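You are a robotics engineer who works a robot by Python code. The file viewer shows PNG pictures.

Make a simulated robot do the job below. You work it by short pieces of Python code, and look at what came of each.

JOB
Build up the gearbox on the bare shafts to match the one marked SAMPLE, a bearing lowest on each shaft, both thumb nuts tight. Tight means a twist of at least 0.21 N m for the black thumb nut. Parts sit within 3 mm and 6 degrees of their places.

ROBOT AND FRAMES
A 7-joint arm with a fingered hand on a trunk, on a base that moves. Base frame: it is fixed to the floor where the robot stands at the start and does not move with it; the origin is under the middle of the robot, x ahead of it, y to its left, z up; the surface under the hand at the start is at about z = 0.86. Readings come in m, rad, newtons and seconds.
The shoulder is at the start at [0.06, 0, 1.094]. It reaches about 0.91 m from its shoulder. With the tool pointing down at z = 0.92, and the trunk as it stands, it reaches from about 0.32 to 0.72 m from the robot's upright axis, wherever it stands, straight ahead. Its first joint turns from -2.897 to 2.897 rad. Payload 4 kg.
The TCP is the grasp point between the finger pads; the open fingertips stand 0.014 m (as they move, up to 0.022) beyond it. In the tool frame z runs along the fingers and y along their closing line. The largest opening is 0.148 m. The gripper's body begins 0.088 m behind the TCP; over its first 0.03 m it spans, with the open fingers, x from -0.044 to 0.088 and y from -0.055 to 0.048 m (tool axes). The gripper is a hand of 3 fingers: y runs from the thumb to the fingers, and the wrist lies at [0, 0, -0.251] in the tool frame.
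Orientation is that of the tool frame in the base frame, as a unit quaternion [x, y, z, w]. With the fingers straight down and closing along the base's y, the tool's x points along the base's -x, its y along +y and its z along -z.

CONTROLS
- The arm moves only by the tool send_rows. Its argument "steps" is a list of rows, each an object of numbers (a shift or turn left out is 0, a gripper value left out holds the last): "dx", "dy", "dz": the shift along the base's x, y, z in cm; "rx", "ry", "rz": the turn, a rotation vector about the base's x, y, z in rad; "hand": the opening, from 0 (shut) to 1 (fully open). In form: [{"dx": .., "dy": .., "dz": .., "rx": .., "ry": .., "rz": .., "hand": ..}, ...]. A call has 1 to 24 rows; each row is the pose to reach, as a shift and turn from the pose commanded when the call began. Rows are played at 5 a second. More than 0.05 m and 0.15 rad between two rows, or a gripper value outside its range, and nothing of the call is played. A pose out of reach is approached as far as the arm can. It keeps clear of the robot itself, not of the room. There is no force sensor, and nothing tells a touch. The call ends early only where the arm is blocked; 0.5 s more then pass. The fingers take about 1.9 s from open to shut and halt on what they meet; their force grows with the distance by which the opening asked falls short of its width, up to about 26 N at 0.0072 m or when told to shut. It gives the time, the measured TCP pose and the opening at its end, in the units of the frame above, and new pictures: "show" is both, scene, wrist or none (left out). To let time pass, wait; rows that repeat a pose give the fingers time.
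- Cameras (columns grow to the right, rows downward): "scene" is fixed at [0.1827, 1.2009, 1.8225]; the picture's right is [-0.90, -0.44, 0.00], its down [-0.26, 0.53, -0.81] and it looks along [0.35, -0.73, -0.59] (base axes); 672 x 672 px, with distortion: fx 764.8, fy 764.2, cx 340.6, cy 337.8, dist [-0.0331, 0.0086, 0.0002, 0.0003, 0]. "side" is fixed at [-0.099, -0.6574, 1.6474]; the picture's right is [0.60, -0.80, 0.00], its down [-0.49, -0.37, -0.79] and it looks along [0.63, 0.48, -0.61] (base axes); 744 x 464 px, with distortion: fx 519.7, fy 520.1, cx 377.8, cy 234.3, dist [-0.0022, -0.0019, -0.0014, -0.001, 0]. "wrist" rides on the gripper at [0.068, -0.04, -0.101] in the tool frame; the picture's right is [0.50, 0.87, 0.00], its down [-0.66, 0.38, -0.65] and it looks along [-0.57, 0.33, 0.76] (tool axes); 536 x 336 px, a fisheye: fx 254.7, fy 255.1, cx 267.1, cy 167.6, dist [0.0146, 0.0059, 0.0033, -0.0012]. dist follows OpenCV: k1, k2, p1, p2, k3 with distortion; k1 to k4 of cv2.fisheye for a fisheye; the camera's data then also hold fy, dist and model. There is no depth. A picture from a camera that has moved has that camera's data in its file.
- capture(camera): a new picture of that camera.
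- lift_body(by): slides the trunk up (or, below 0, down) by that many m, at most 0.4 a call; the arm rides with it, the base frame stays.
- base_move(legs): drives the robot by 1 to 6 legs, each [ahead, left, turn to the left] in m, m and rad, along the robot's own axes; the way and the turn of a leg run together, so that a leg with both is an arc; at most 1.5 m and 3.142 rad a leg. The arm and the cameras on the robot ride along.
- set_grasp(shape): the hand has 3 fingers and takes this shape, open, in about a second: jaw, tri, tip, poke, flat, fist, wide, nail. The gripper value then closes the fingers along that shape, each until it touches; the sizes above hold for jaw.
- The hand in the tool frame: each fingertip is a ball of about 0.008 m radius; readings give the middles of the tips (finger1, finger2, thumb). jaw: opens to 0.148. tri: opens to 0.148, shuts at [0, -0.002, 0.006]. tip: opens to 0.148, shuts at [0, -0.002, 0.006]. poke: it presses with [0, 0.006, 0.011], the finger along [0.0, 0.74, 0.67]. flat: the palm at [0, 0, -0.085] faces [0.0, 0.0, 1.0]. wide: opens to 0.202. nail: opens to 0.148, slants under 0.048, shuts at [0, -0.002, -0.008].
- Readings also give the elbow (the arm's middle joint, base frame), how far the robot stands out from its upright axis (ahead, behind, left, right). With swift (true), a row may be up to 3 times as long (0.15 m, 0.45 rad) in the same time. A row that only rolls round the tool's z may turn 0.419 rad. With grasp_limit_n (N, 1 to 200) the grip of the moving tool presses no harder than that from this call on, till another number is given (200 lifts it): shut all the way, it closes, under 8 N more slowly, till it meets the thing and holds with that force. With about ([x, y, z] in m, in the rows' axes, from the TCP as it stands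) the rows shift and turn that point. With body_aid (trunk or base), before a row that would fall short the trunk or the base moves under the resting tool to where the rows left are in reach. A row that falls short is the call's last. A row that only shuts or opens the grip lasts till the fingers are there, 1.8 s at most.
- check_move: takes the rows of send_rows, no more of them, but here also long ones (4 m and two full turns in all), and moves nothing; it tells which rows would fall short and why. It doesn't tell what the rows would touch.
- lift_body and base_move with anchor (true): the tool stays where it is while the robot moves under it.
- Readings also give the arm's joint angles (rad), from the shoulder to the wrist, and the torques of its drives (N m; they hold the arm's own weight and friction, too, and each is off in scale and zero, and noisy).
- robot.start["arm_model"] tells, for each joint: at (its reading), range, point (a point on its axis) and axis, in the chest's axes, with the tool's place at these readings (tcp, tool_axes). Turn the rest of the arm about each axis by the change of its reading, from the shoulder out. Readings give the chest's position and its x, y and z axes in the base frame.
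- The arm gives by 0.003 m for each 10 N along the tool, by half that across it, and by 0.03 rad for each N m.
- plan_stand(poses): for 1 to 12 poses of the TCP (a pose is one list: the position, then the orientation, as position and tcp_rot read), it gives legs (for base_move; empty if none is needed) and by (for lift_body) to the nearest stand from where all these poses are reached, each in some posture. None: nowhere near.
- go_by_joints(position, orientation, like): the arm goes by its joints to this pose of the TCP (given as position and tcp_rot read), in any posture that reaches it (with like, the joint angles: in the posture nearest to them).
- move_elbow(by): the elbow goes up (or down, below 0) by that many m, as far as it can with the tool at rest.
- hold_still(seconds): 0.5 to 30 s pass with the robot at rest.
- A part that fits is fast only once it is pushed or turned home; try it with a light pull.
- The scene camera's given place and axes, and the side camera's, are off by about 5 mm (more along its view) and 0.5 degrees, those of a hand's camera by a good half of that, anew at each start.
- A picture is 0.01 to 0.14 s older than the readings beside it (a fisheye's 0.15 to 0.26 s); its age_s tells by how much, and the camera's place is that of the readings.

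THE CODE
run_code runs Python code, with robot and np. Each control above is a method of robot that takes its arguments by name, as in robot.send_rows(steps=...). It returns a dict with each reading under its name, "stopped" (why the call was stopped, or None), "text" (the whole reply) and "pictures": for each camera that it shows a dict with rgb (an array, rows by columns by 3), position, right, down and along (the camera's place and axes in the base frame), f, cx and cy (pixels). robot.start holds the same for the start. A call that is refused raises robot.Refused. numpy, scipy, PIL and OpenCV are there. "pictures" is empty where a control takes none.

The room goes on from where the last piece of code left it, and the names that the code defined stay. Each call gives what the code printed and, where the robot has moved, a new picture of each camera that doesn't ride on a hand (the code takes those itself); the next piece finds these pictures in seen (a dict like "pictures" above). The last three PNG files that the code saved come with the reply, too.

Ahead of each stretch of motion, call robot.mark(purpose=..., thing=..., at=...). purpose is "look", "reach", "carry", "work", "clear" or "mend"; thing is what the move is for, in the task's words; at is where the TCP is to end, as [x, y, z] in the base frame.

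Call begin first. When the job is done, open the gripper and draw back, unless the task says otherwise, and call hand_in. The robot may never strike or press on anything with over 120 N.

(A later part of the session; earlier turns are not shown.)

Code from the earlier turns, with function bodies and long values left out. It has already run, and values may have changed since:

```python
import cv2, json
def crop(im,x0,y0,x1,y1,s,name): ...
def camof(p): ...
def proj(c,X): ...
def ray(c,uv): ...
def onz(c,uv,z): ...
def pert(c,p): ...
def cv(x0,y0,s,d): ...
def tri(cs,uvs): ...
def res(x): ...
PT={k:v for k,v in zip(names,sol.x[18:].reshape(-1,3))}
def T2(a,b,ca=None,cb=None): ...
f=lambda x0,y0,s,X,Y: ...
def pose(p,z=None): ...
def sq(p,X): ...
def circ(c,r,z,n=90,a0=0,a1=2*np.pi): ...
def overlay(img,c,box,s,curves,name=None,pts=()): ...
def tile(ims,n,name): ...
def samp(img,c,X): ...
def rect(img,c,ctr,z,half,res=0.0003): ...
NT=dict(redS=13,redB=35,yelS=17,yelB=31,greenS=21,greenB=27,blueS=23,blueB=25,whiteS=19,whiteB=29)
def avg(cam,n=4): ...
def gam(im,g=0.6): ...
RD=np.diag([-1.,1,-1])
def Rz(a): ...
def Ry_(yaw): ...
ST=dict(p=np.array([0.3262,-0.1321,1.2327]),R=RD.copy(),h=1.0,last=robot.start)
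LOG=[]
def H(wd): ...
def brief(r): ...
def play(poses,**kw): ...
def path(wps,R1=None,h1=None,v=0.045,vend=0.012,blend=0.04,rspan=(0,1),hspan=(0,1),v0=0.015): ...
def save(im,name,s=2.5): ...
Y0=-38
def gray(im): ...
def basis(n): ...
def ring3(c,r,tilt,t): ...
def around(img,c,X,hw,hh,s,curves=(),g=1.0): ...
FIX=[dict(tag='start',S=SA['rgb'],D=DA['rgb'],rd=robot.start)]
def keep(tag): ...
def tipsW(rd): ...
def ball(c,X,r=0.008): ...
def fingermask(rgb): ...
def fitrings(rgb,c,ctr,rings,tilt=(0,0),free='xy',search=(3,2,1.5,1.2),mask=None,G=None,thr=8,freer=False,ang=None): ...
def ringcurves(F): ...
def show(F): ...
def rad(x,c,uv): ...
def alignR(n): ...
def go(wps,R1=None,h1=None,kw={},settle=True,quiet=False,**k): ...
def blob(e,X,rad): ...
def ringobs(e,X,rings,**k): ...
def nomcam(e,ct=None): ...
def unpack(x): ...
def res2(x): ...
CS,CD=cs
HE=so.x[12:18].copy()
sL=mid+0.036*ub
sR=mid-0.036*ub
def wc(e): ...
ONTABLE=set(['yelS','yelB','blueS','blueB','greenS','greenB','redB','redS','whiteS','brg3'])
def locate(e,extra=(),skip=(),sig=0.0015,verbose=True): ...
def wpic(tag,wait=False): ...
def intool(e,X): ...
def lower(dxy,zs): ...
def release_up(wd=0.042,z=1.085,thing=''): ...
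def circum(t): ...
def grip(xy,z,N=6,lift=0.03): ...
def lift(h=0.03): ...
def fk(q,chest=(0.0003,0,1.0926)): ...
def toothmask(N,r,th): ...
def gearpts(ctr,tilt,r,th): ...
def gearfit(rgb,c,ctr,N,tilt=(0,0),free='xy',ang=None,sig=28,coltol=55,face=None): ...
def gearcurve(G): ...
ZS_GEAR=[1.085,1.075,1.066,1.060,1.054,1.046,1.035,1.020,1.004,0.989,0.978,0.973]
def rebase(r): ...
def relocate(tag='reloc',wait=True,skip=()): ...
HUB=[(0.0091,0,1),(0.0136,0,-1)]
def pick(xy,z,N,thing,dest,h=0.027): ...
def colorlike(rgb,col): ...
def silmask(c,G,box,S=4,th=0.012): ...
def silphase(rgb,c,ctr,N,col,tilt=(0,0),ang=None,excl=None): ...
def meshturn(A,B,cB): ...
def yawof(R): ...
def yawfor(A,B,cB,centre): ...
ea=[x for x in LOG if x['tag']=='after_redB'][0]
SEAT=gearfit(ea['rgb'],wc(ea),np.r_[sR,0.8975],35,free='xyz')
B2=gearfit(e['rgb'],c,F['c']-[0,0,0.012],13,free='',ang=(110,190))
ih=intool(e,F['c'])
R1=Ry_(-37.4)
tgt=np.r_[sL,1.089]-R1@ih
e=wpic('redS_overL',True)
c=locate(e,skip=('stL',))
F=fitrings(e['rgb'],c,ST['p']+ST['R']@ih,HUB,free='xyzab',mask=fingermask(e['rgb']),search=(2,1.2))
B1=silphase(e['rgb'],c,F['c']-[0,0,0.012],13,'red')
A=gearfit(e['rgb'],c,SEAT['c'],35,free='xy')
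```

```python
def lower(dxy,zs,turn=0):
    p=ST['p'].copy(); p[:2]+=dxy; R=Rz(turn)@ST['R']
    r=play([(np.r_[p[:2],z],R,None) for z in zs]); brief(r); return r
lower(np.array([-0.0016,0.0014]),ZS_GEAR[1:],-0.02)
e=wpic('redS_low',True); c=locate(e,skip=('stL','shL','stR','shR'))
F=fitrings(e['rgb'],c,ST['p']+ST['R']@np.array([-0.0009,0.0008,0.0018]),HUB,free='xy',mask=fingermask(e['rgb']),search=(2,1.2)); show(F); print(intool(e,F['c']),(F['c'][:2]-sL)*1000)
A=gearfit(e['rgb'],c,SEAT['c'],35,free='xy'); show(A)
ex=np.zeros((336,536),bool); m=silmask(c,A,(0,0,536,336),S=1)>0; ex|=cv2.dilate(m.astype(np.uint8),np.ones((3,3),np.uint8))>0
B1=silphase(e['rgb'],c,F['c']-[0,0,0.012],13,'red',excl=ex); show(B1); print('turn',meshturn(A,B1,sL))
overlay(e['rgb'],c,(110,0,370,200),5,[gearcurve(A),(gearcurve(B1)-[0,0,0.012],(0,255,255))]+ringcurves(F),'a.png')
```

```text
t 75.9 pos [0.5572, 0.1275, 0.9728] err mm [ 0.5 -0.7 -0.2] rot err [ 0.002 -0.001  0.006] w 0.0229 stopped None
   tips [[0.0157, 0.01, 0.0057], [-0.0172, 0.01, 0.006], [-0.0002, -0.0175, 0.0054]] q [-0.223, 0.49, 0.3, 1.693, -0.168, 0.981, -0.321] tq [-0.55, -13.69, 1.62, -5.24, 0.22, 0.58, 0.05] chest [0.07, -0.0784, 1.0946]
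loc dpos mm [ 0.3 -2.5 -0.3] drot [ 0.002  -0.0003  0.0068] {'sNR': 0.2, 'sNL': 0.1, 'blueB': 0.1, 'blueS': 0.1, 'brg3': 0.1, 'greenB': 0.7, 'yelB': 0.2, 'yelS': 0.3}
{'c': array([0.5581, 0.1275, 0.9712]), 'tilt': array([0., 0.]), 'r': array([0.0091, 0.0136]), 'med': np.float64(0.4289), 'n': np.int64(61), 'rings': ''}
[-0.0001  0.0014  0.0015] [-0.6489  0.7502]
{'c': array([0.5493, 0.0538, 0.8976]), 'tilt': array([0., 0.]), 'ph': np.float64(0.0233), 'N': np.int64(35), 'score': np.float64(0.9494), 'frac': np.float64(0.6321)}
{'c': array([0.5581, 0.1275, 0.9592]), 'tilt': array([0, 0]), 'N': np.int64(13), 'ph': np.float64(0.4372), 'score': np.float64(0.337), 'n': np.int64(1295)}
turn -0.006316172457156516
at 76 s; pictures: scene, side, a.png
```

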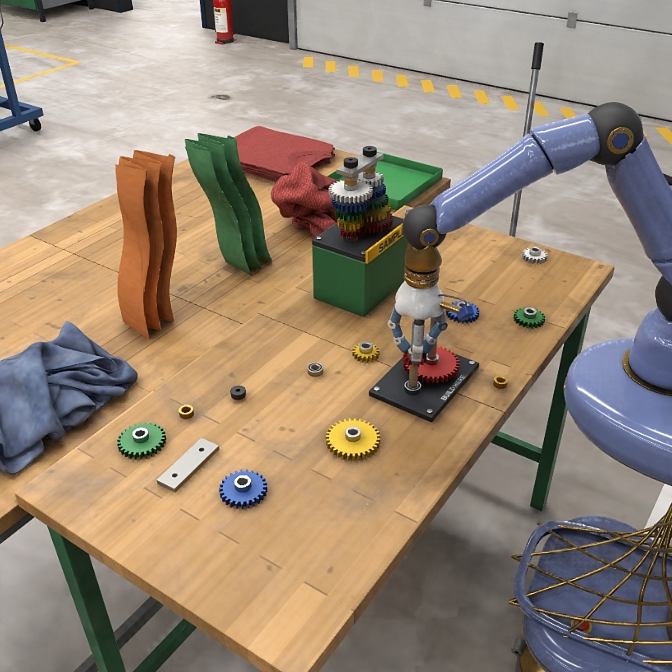

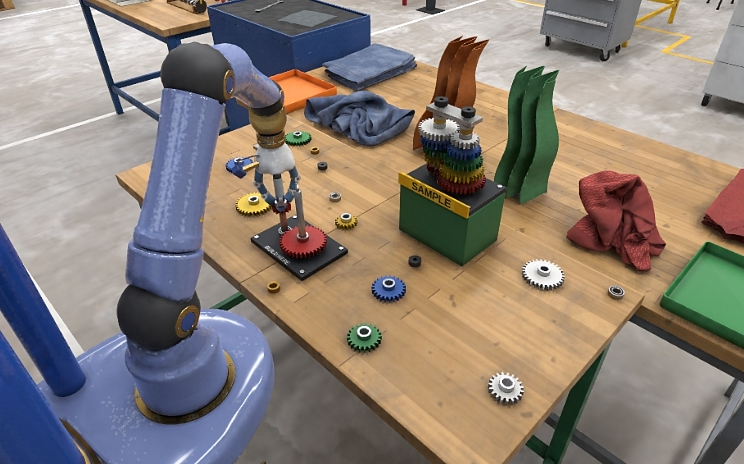

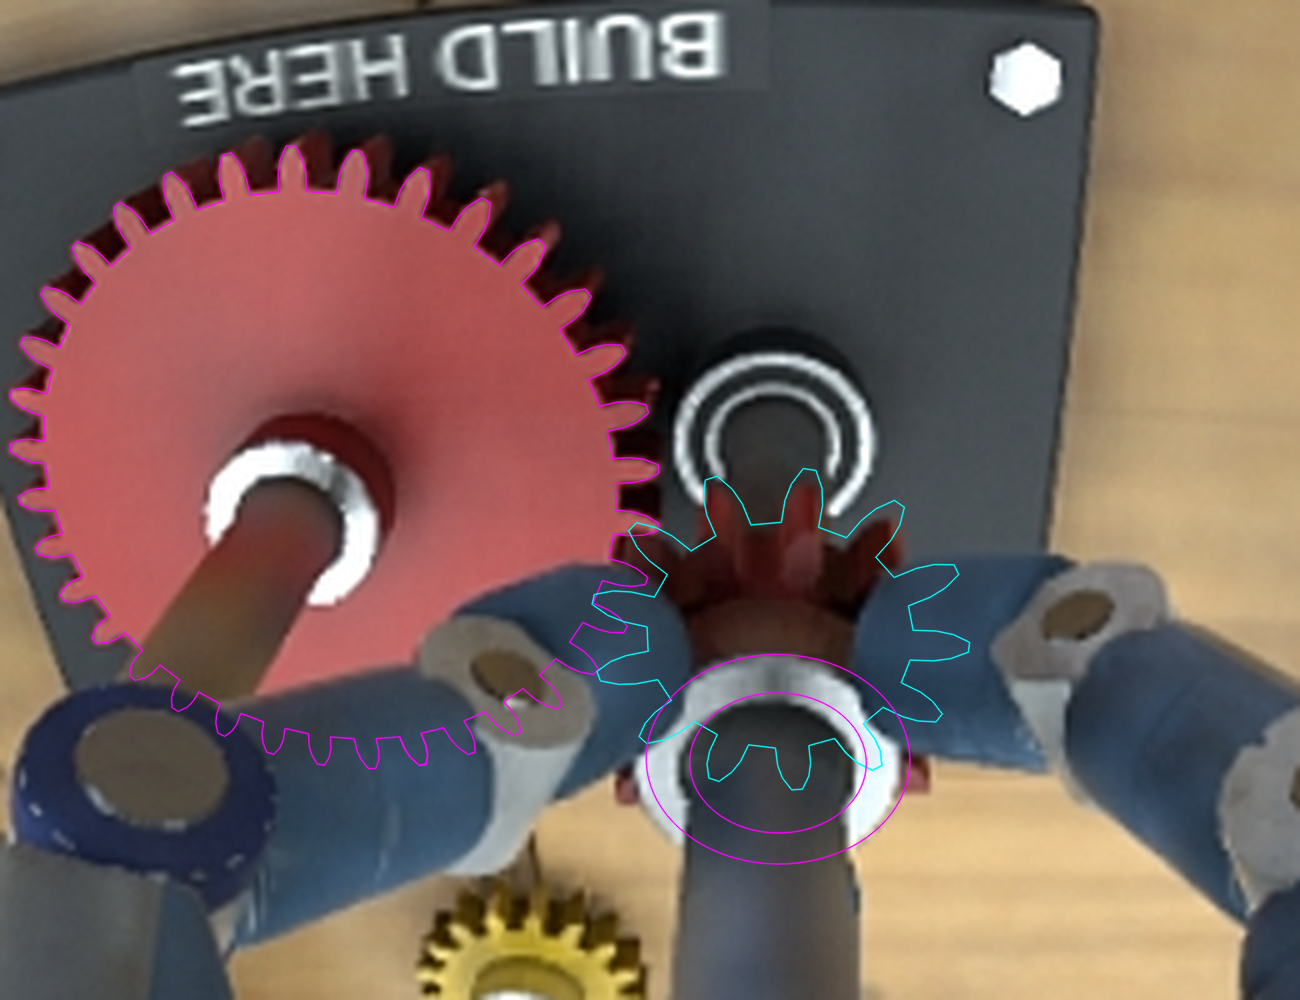

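```python
def release_rise(thing,z=1.09,wd=0.042):
    p0=ST['p'].copy()
    robot.mark(purpose='clear',thing=thing,at=[float(p0[0]),float(p0[1]),z])
    play([(p0,ST['R'],H(wd))])
    go([[p0[0],p0[1],z]],v=0.035,vend=0.02,settle=False,quiet=True)
def stackview(name='b.png',zc=0.95):
    s_=robot.capture(camera='scene')['pictures']['scene']['rgb']; d_=robot.capture(camera='side')['pictures']['side']['rgb']
    X=np.r_[(sL+sR)/2,zc]; FIX.append(dict(tag='stack',S=s_,D=d_,rd=ST['last']))
    tile([around(s_,CS,X,50,60,8,g=0.8),around(d_,CD,X,50,60,8,g=0.8)],2,name)
release_rise('small red gear')
e=wpic('after_redS'); c=locate(e,sig=0.003)
A=gearfit(e['rgb'],c,SEAT['c'],35,free='xyz'); show(A)
F=fitrings(e['rgb'],c,np.r_[sL,0.9095],HUB,free='xy',search=(2,1.2)); show(F)
overlay(e['rgb'],c,(150,0,330,130),7,[gearcurve(A),circ(sL,0.0136,0.9095)],'a.png'); stackview()
```

```text
loc dpos mm [-0.4 -2.2 -3.2] drot [ 0.0025 -0.0019  0.0058] {'sFR': 2.7, 'sNR': 0.1, 'sFL': 0.2, 'shL': 0.2, 'shR': 0.3, 'stL': 0.3, 'stR': 0.4, 'blueB': 0.1, 'blueS': 0.1, 'brg3': 0.1, 'greenB': 0.8, 'greenS': 0.1, 'yelB': 0.1, 'yelS': 0.1}
{'c': array([0.5492, 0.0541, 0.8972]), 'tilt': array([0., 0.]), 'ph': np.float64(0.028), 'N': np.int64(35), 'score': np.float64(0.9201), 'frac': np.float64(0.9131)}
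{'c': array([0.5591, 0.1261, 0.9095]), 'tilt': array([0., 0.]), 'r': array([0.0091, 0.0136]), 'med': np.float64(0.0979), 'n': np.int64(179), 'rings': ''}
at 79 s; pictures: scene, side, a.png, b.png
```

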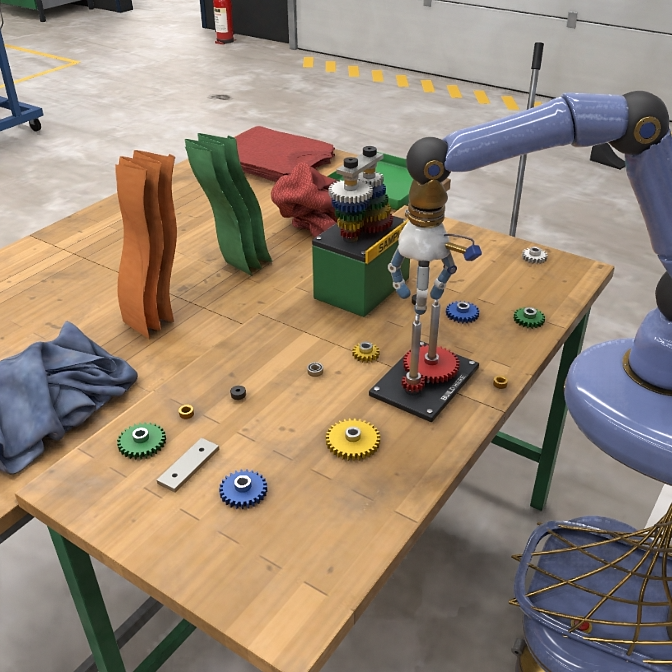

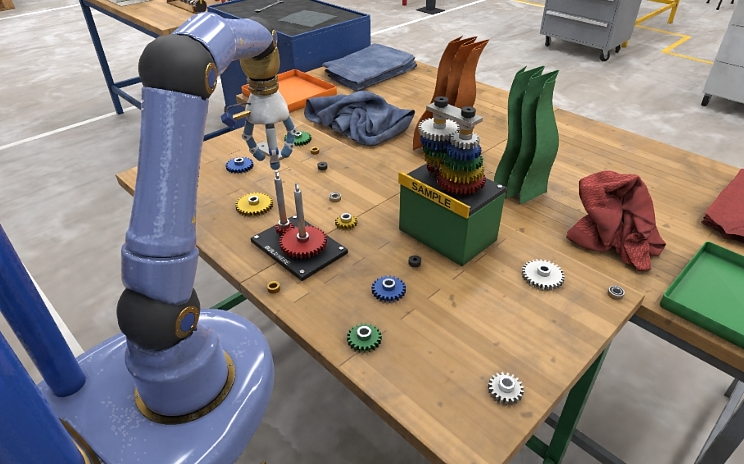

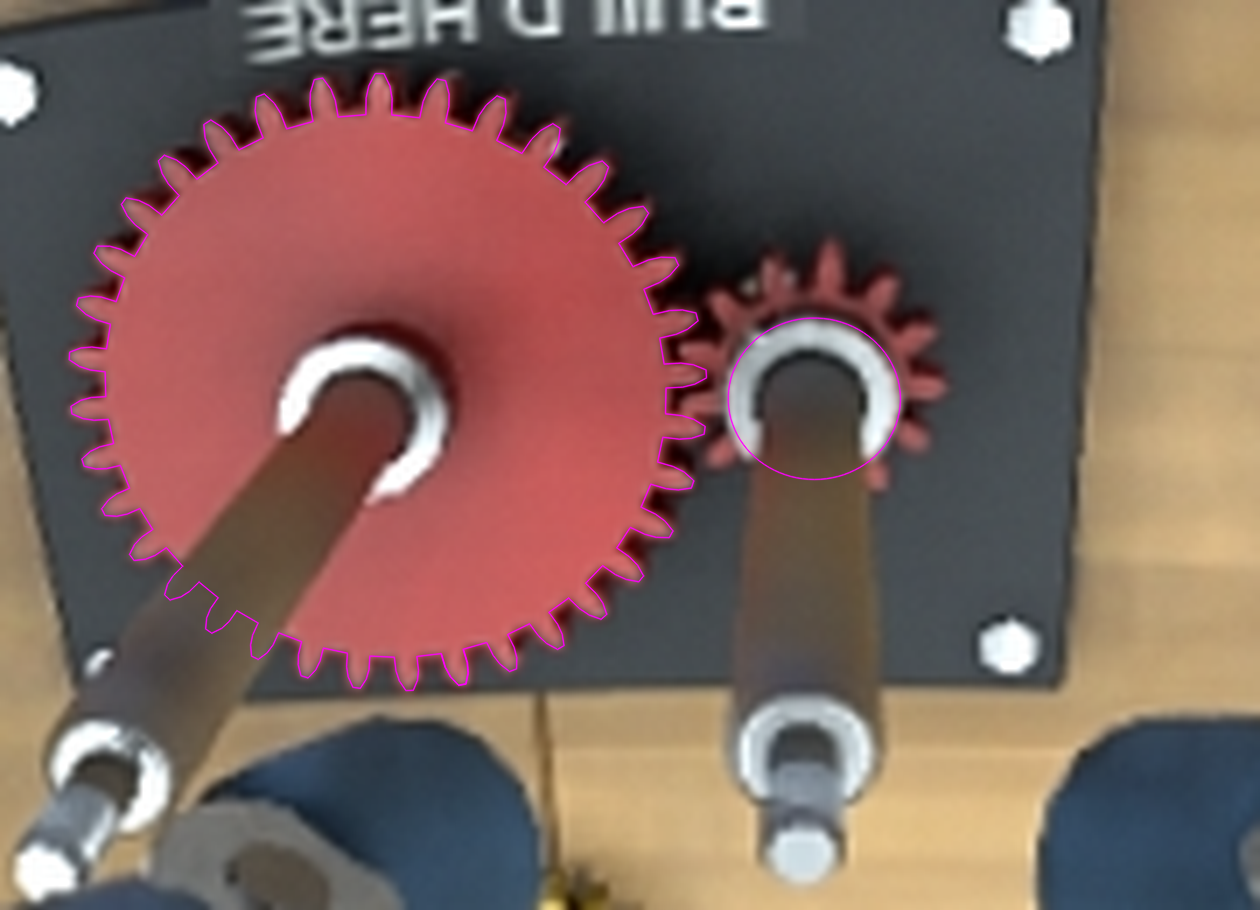

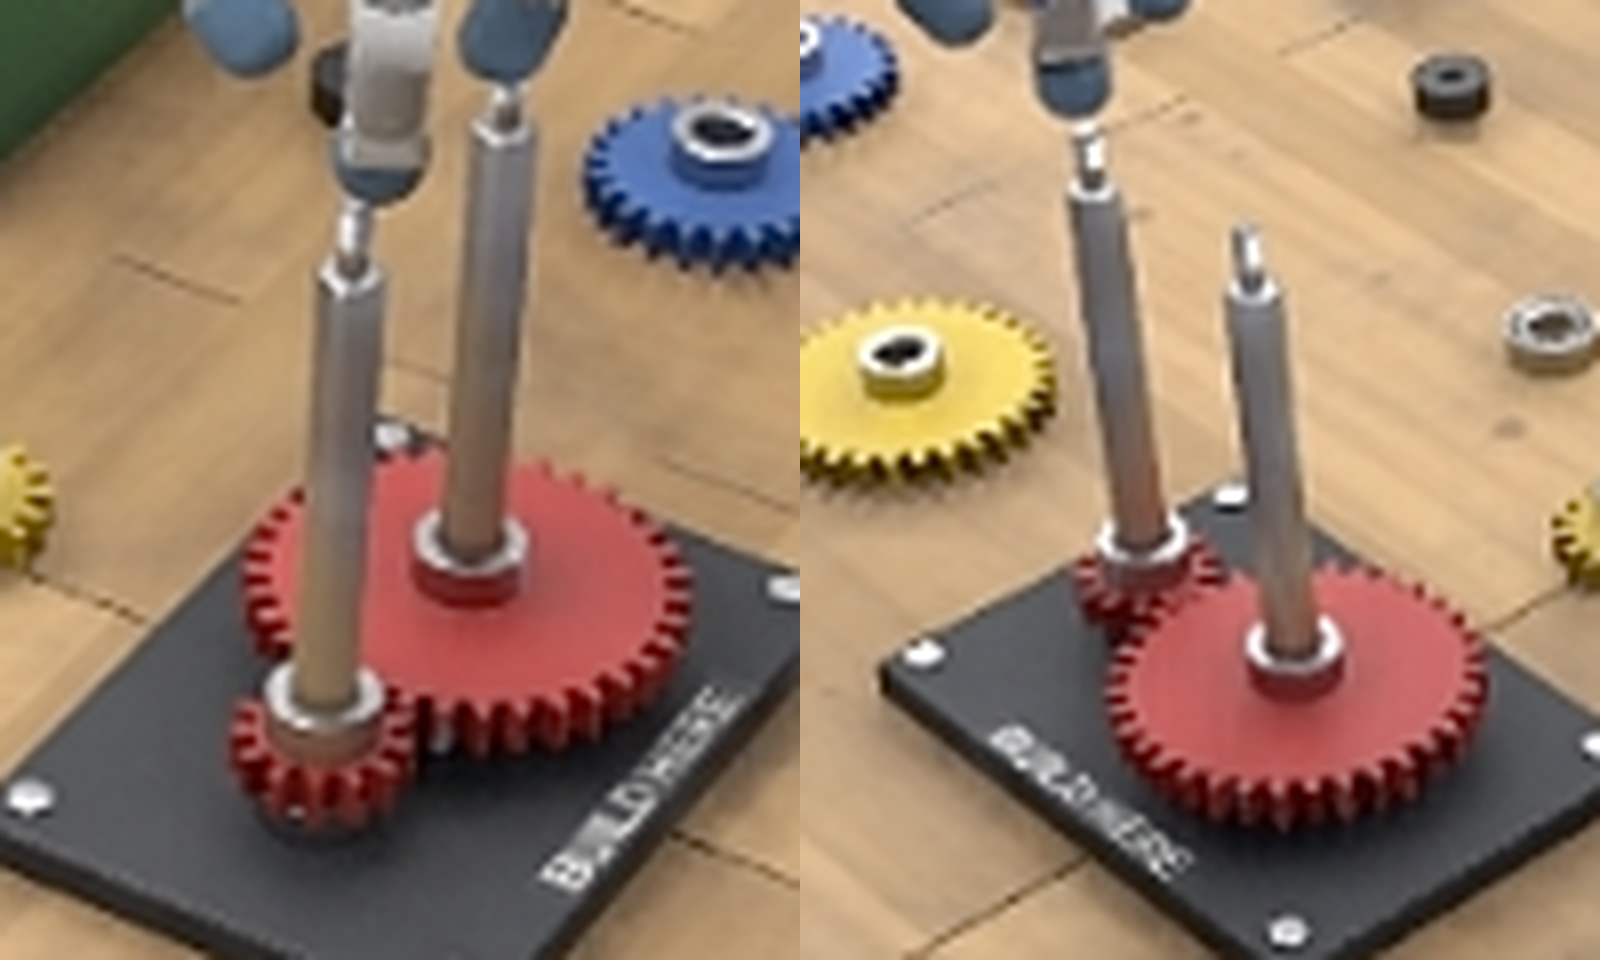

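```python
OFF=np.array([0.0003,-0.001,0.0003])   # true minus commanded, this stand
def fetch(k,via,yaw,z,N,thing,dest,wd=None,xy=None,blend=0.06,rspan=(0,0.7)):
    xy=(PT[k][:2] if xy is None else np.array(xy))-OFF[:2]; z=z-OFF[2]
    robot.mark(purpose='reach',thing=thing,at=[float(xy[0]),float(xy[1]),float(z)])
    ps=path(list(via)+[[xy[0],xy[1],z+0.10],[xy[0],xy[1],z]],Ry_(yaw),None if wd is None else H(wd),blend=blend,rspan=rspan,v0=0.02,vend=0.007)
    l=ps[-1]; r=play(ps+[(l[0],l[1],None),(l[0],l[1],0.0),(l[0],l[1],None),(l[0],l[1],None)],grasp_limit_n=N); brief(r); print('fk',fk(r['joint angles'],r['chest position']))
    if r['gripper_width']<0.015: raise RuntimeError('missed')
    ONTABLE.discard(k)
    robot.mark(purpose='carry',thing=thing+' onto its shaft',at=[float(v) for v in dest])
    p0=ST['p'].copy()
    r=play([(p0+[0,0,x],ST['R'],None) for x in (0.003,0.008,0.016,0.026,0.035)]); brief(r); print('circum',circum(r['fingertips']))
    if r['gripper_width']<0.015: raise RuntimeError('lost')
    return wpic(k+'_lift')
def heldgear(e,k,guess=(0,0.0005,0.0138),free='xyzab'):
    c=wc(e); G=gearfit(e['rgb'],c,e['cp']+(wc(e)['t']-pert(nomcam(e),HE)['t'])+e['cR']@np.array(guess),NT[k],free=free); show(G); ih=intool(e,G['c']); print('inhand',ih); return G,ih
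e=fetch('yelB',[[0.58,0.22,1.09]],-30,0.886,15,'big yellow gear',[*sR,0.973])
G,ih=heldgear(e,'yelB')
overlay(e['rgb'],wc(e),(120,0,420,240),3,[gearcurve(G)],'a.png')
```

```text
t 82.7 pos [0.6075, 0.2925, 0.8884] err mm [0.9 0.4 2.7] rot err [ 0.001 -0.002  0.002] w 0.0213 stopped None
   tips [[0.0176, 0.0098, 0.0063], [-0.0169, 0.0102, 0.0062], [-0.0001, -0.0185, 0.0062]] q [-0.511, 0.993, 0.302, 1.068, -0.279, 1.114, -0.243] tq [-0.01, -18.28, 1.18, -6.06, -0.13, -0.14, 0.03] chest [0.0696, -0.0784, 1.0946]
fk [0.6068 0.2929 0.8887]
t 84.2 pos [0.6065, 0.2918, 0.9218] err mm [-0.1 -0.3  1.1] rot err [ 0.003 -0.005  0.002] w 0.0221 stopped None
   tips [[0.0159, 0.0088, 0.0065], [-0.0149, 0.0098, 0.0046], [0.0011, -0.0171, 0.005]] q [-0.511, 0.948, 0.309, 1.044, -0.269, 1.182, -0.25] tq [-0.02, -22.94, 1.93, -7.8, -0.01, 0.07, -0.02] chest [0.0702, -0.078, 1.0945]
circum (array([0.0002, 0.0006]), np.float64(0.01770518428397299))
{'c': array([0.6078, 0.2929, 0.9071]), 'tilt': array([-0.0063,  0.0105]), 'ph': np.float64(0.0233), 'N': np.int64(31), 'score': np.float64(0.7203), 'frac': np.float64(0.3884)}
inhand [-0.0007  0.0013  0.0136]
at 84 s; pictures: scene, side, a.png
```

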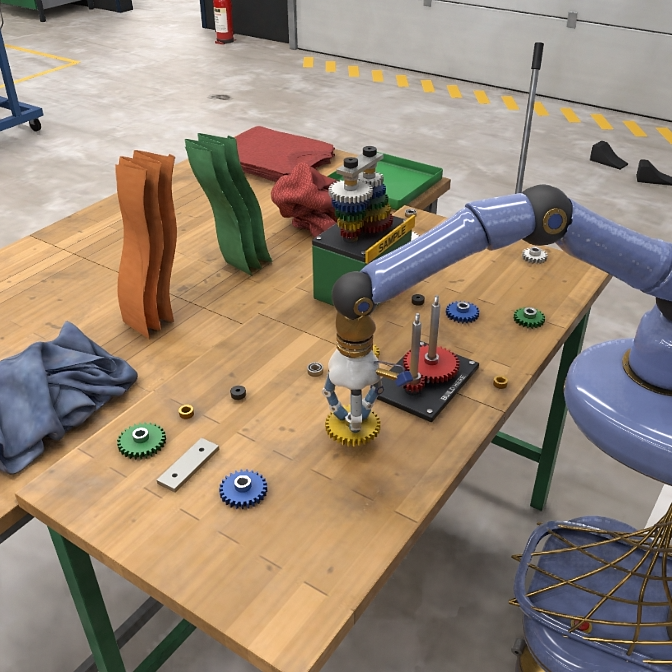

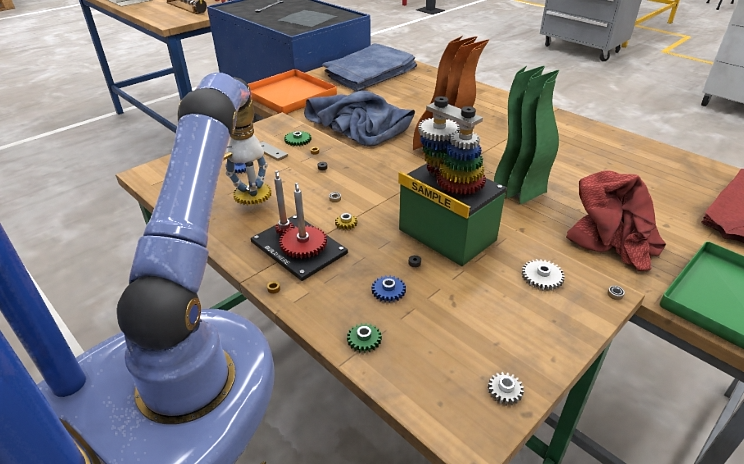

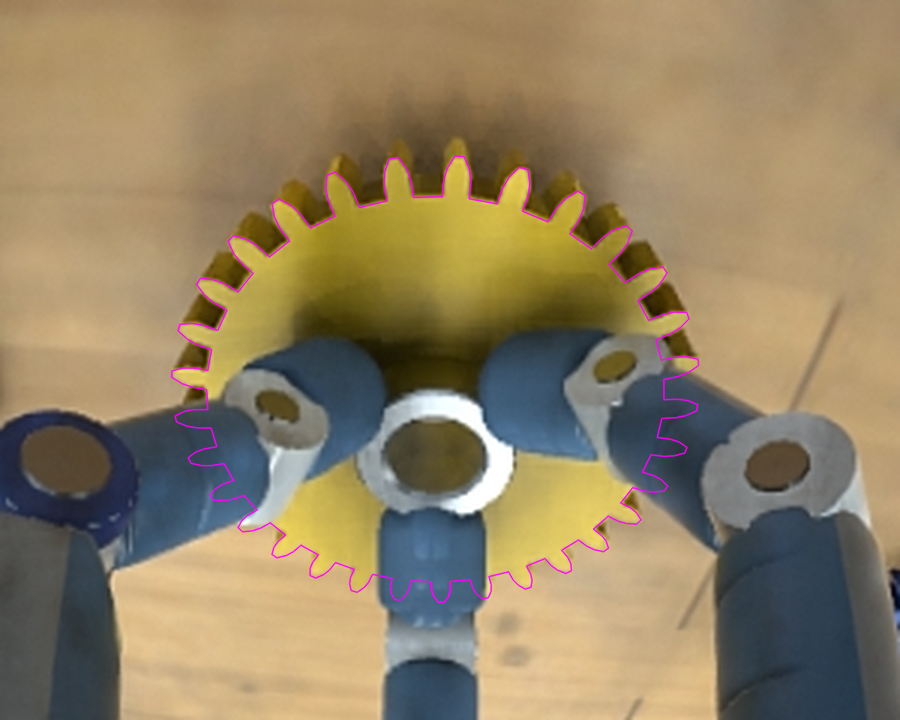

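```python
def over(s,ih,yaw,via,zface=1.078,**k):
    R1=Ry_(yaw); tgt=np.r_[s,zface]-R1@ih-OFF
    go(list(via)+[[tgt[0],tgt[1],tgt[2]+0.014],tgt],R1,**{**dict(blend=0.06,v0=0.012,v=0.04,vend=0.009,settle=False),**k})
def check_over(k,s,ih,side):
    e=wpic(k+'_over',True); c=locate(e,skip=('st'+side,'sh'+side))
    G,ih2=heldgear(e,k,ih)
    F=fitrings(e['rgb'],c,G['c']+[0,0,0.012],HUB,free='xy',mask=fingermask(e['rgb']),search=(2,1.2))
    print('offset gear',(G['c'][:2]-s)*1000,'hub',(F['c'][:2]-s)*1000,F['med'],'tips',circum(ST['last']['fingertips']))
    return e,c,G,F
over(sR,ih,Y0,[[0.60,0.27,1.108]])
e,c,G,F=check_over('yelB',sR,ih,'R')
overlay(e['rgb'],c,(100,0,440,230),3.5,[gearcurve(G)]+ringcurves(F),'a.png')
```

```text
t 87.3 pos [0.5456, 0.0555, 1.0926] err mm [-1.4 -0.4  1.3] rot err [ 0.009 -0.003  0.001] w 0.0004 stopped None
   tips [[0.0065, 0.0043, 0.0061], [-0.0049, 0.0045, 0.0061], [-0.0003, -0.0046, 0.0056]] q [-0.082, 0.257, 0.274, 1.644, -0.065, 1.244, -0.541] tq [-0.35, -10.85, 0.65, -6.4, -0.08, -0.06, 0.05] chest [0.0696, -0.0784, 1.0946]
loc dpos mm [-0.6 -2.2 -0.7] drot [ 0.0086 -0.0025  0.0011] {'sFR': 0.1, 'sNR': 0.1, 'sFL': 2.2, 'sNL': 0.1, 'shL': 0.4, 'stL': 0.2, 'blueB': 0.3, 'blueS': 0.1, 'greenB': 0.3, 'greenS': 0.2}
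{'c': array([0.5466, 0.0551, 1.077 ]), 'tilt': array([-0.0031,  0.0128]), 'ph': np.float64(0.1317), 'N': np.int64(31), 'score': np.float64(0.969), 'frac': np.float64(0.0067)}
inhand [0.0003 0.0001 0.0137]
offset gear [-2.0784 -0.3713] hub [-4.0126 -0.3498] 0.16902468547482885 tips (array([0.0008, 0.0016]), np.float64(0.006332182683512891))
at 88 s; pictures: scene, side, a.png
```

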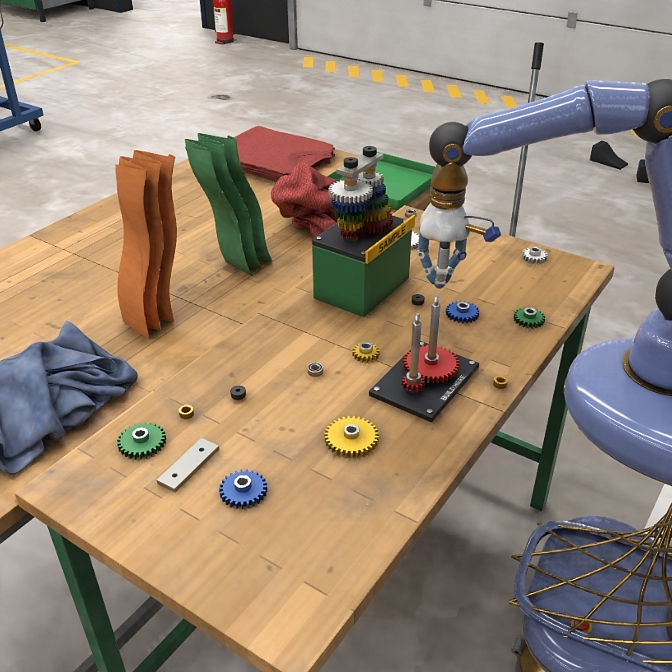

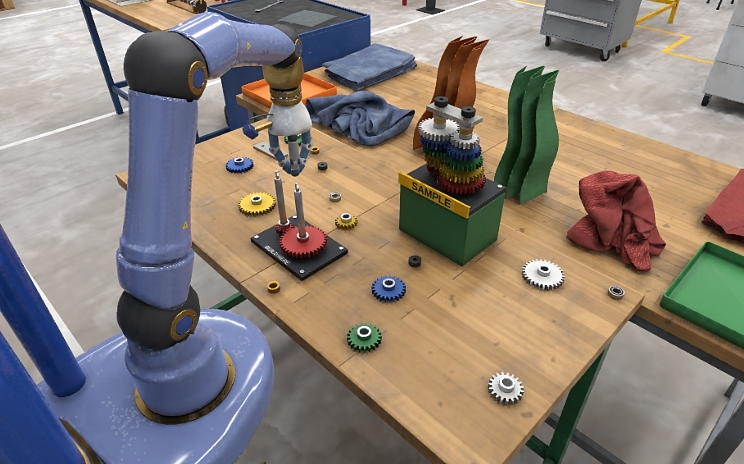

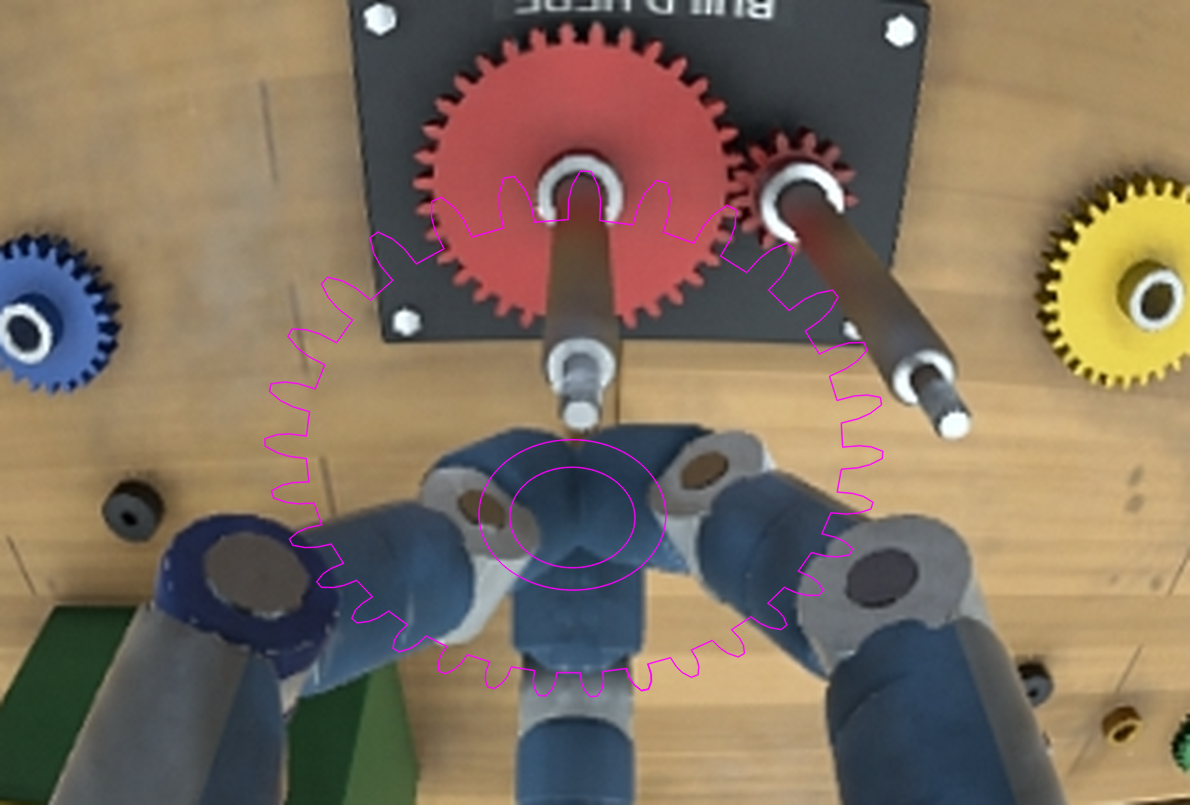

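```python
keep('yel_lost')
x0=onz(c,f(100,0,3.5,1157,297),0.8852)[0]
F=fitrings(e['rgb'],c,x0,HUB,free='xy',search=(3,2,1.2)); show(F)
FS=fitrings(seen['scene']['rgb'],CS,x0,HUB,free='xy',search=(2,1.2)); show(FS)
PT['yelB']=F['c']; g=F['c']
robot.mark(purpose='mend',thing='big yellow gear that slipped from the grip',at=[float(g[0]),float(g[1]),0.875])
go([[0.585,0.20,1.092],[g[0],g[1]+0.001,1.06],[g[0],g[1]+0.001,0.90]],Ry_(-15),H(0.116),blend=0.06,rspan=(0,0.7),hspan=(0.2,1),settle=False)
e=wpic('yelB_hover',True); c=wc(e)
G=gearfit(e['rgb'],c,g-[0,0,0.012],31,free='xyz'); show(G)
F=fitrings(e['rgb'],c,g,HUB,free='xy',search=(3,2,1.2)); show(F)
overlay(e['rgb'],c,(0,0,536,336),2.5,[gearcurve(G)]+ringcurves(F),'a.png')
```

```text
{'c': array([0.6117, 0.2865, 0.8852]), 'tilt': array([0., 0.]), 'r': array([0.0091, 0.0136]), 'med': np.float64(0.1993), 'n': np.int64(240), 'rings': ''}
{'c': array([0.6121, 0.2868, 0.8852]), 'tilt': array([0., 0.]), 'r': array([0.0091, 0.0136]), 'med': np.float64(0.2106), 'n': np.int64(240), 'rings': ''}
t 90.6 pos [0.6117, 0.2875, 0.9008] err mm [-0.   0.   0.8] rot err [ 0.002 -0.     0.001] w 0.1139 stopped None
   tips [[0.057, 0.0328, 0.0059], [-0.0562, 0.0328, 0.0058], [-0.0003, -0.0655, 0.0059]] q [-0.49, 0.983, 0.328, 1.049, -0.297, 1.15, -0.508] tq [0.3, -20.27, 1.55, -6.33, -0.07, -0.07, 0.06] chest [0.0696, -0.0783, 1.0946]
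{'c': array([0.6127, 0.288 , 0.8724]), 'tilt': array([0., 0.]), 'ph': np.float64(0.0051), 'N': np.int64(31), 'score': np.float64(0.9531), 'frac': np.float64(1.0)}
{'c': array([0.6123, 0.2879, 0.8852]), 'tilt': array([0., 0.]), 'r': array([0.0091, 0.0136]), 'med': np.float64(0.2737), 'n': np.int64(206), 'rings': ''}
at 91 s; pictures: scene, side, a.png
```

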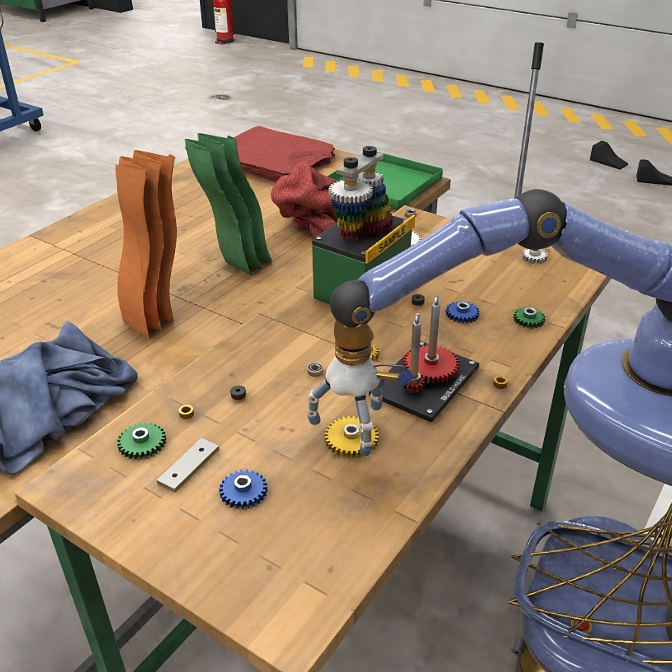

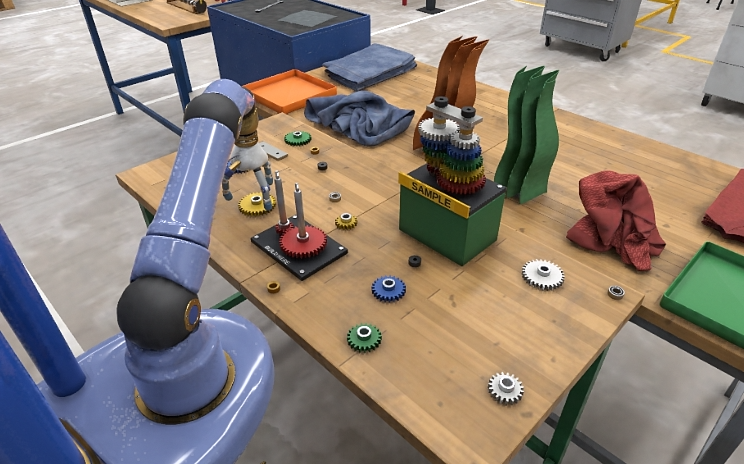

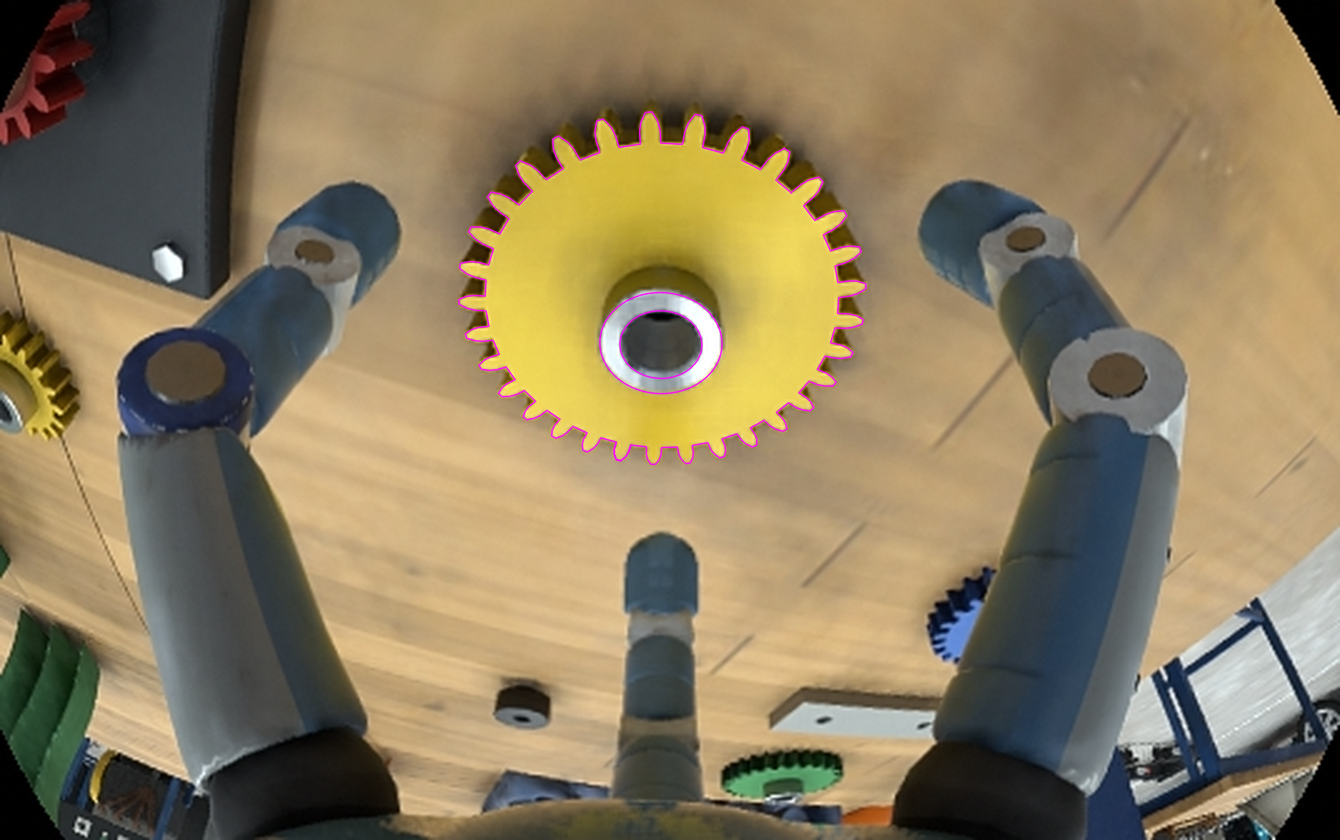

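```python
p=np.r_[G['c'][:2],0.8736]
r=play([(np.r_[p[:2],z],ST['R'],None) for z in (0.889,0.880,0.875,0.8736)]+[(p,ST['R'],0.0),(p,ST['R'],None),(p,ST['R'],None)],grasp_limit_n=20); brief(r); print(circum(r['fingertips']))
e=wpic('yelB_rim'); G,ih=heldgear(e,'yelB',(0,0,0.001))
robot.mark(purpose='carry',thing='big yellow gear onto the right shaft',at=[float(sR[0]),float(sR[1]),0.973])
r=play([(p+[0,0,x],ST['R'],None) for x in (0.003,0.008,0.016,0.025,0.03)]); brief(r); print(circum(r['fingertips']))
e=wpic('yelB_lift',True); brief(ST['last']); G,ih=heldgear(e,'yelB',ih)
overlay(e['rgb'],wc(e),(0,0,536,336),2.5,[gearcurve(G)],'a.png')
```

```text
t 93.9 pos [0.6124, 0.2874, 0.875] err mm [-0.3 -0.6  1.4] rot err [ 0.004 -0.001  0.001] w 0.0896 stopped None
   tips [[0.0442, 0.0268, 0.0065], [-0.0448, 0.0266, 0.0062], [0.0001, -0.055, 0.0062]] q [-0.492, 1.023, 0.319, 1.056, -0.304, 1.103, -0.506] tq [0.89, -19.03, 0.89, -6.11, -0.34, 0.32, 0.06] chest [0.0697, -0.0782, 1.0946]
(array([-0.0002, -0.002 ]), np.float64(0.052969493262040215))
{'c': array([0.6128, 0.2872, 0.8724]), 'tilt': array([-0.0007,  0.0056]), 'ph': np.float64(0.1973), 'N': np.int64(31), 'score': np.float64(0.9135), 'frac': np.float64(0.9798)}
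inhand [-0.0003 -0.0007  0.0012]
t 95.3 pos [0.6131, 0.2881, 0.9045] err mm [0.4 0.1 0.9] rot err [ 0.004 -0.001  0.001] w 0.0894 stopped None
   tips [[0.0433, 0.0257, 0.0066], [-0.0443, 0.0256, 0.006], [0.0001, -0.055, 0.0062]] q [-0.49, 0.983, 0.326, 1.04, -0.293, 1.157, -0.511] tq [-0.36, -22.55, 2.2, -8.39, -0.05, 0.08, 0.01] chest [0.07, -0.0781, 1.0945]
(array([-0.0005, -0.0028]), np.float64(0.05221972370090959))
t 95.8 pos [0.6131, 0.288, 0.9041] err mm [0.4 0.  0.5] rot err [ 0.002 -0.    -0.001] w 0.0894 stopped None
   tips [[0.0433, 0.0257, 0.0066], [-0.0443, 0.0256, 0.006], [0.0001, -0.055, 0.0062]] q [-0.492, 0.983, 0.326, 1.038, -0.293, 1.159, -0.511] tq [-0.1, -22.96, 2.22, -8.44, -0.07, 0.01, 0.05] chest [0.0701, -0.0781, 1.0945]
{'c': array([0.613 , 0.2866, 0.9019]), 'tilt': array([-0.0069,  0.0011]), 'ph': np.float64(0.1924), 'N': np.int64(31), 'score': np.float64(0.8059), 'frac': np.float64(0.9785)}
inhand [-0.0006 -0.0013  0.0017]
at 96 s; pictures: scene, side, a.png
```

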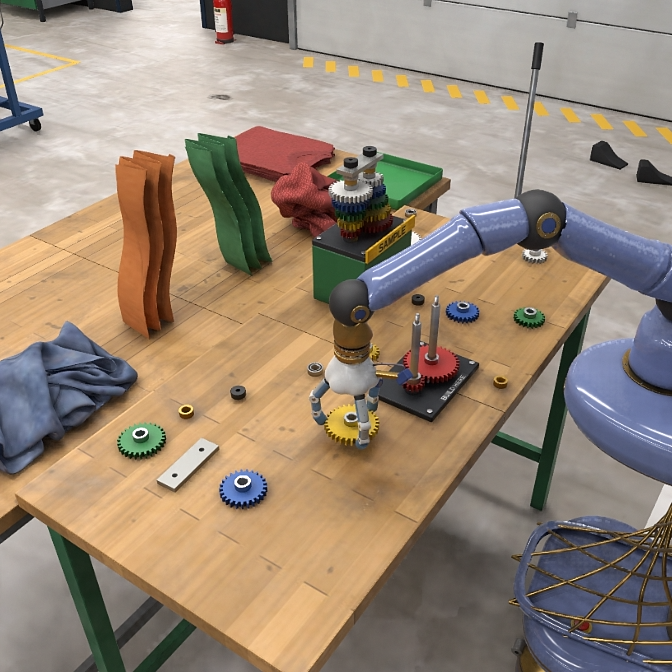

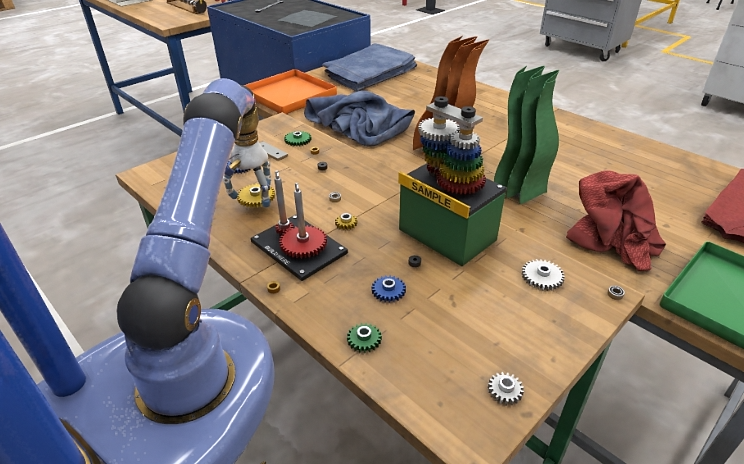

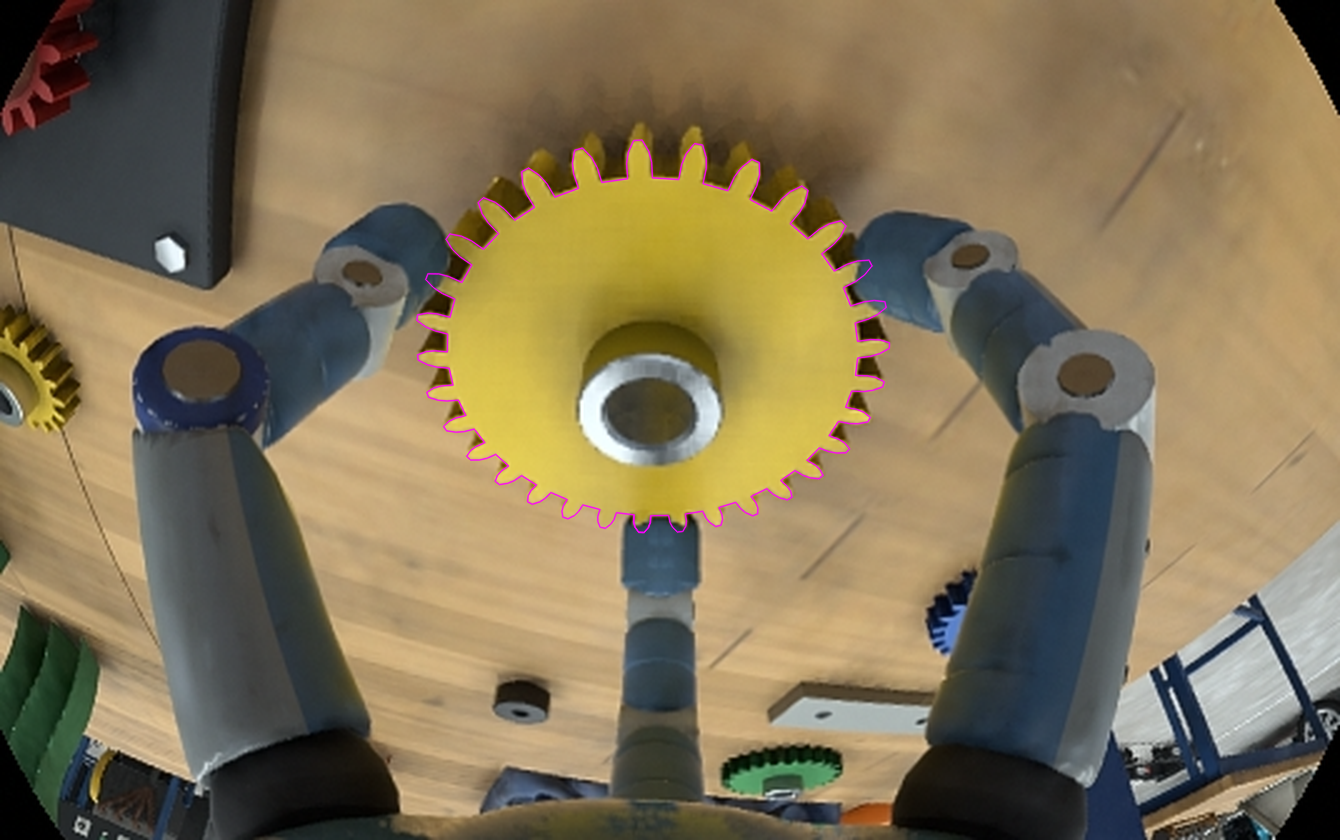

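```python
ONTABLE.discard('yelB'); OFF=np.array([0.0,-0.0012,0.0])
over(sR,ih,-10,[[0.605,0.275,1.096]],v=0.034,v0=0.009)
e,c,G,F=check_over('yelB',sR,ih,'R')
overlay(e['rgb'],c,(100,0,440,230),3.5,[gearcurve(G)]+ringcurves(F),'a.png')
```

```text
t 99.2 pos [0.5473, 0.0574, 1.0802] err mm [-1.  -0.7  0.5] rot err [ 0.004 -0.002  0.004] w 0.0894 stopped None
   tips [[0.0442, 0.0242, 0.0057], [-0.044, 0.024, 0.0057], [0.0, -0.0567, 0.0059]] q [0.012, 0.281, 0.401, 1.662, -0.113, 1.218, -0.986] tq [-0.59, -14.27, 1.02, -9.07, -0.13, 0.07, 0.12] chest [0.0699, -0.0784, 1.0941]
loc dpos mm [ 0.1 -1.1 -0.5] drot [ 0.0036 -0.0019  0.0037] {'sFR': 0.2, 'sNL': 0.1, 'stL': 0.0, 'blueS': 0.2, 'greenB': 0.2}
{'c': array([0.5486, 0.0544, 1.0773]), 'tilt': array([-0.0081, -0.0111]), 'ph': np.float64(0.0865), 'N': np.int64(31), 'score': np.float64(0.7838), 'frac': np.float64(1.0)}
inhand [-0.0007 -0.0032  0.0022]
offset gear [-0.024  -1.1234] hub [-0.0601 -1.2269] 0.2327572015120928 tips (array([ 0.0002, -0.0043]), np.float64(0.05243489321653077))
at 100 s; pictures: scene, side, a.png
```

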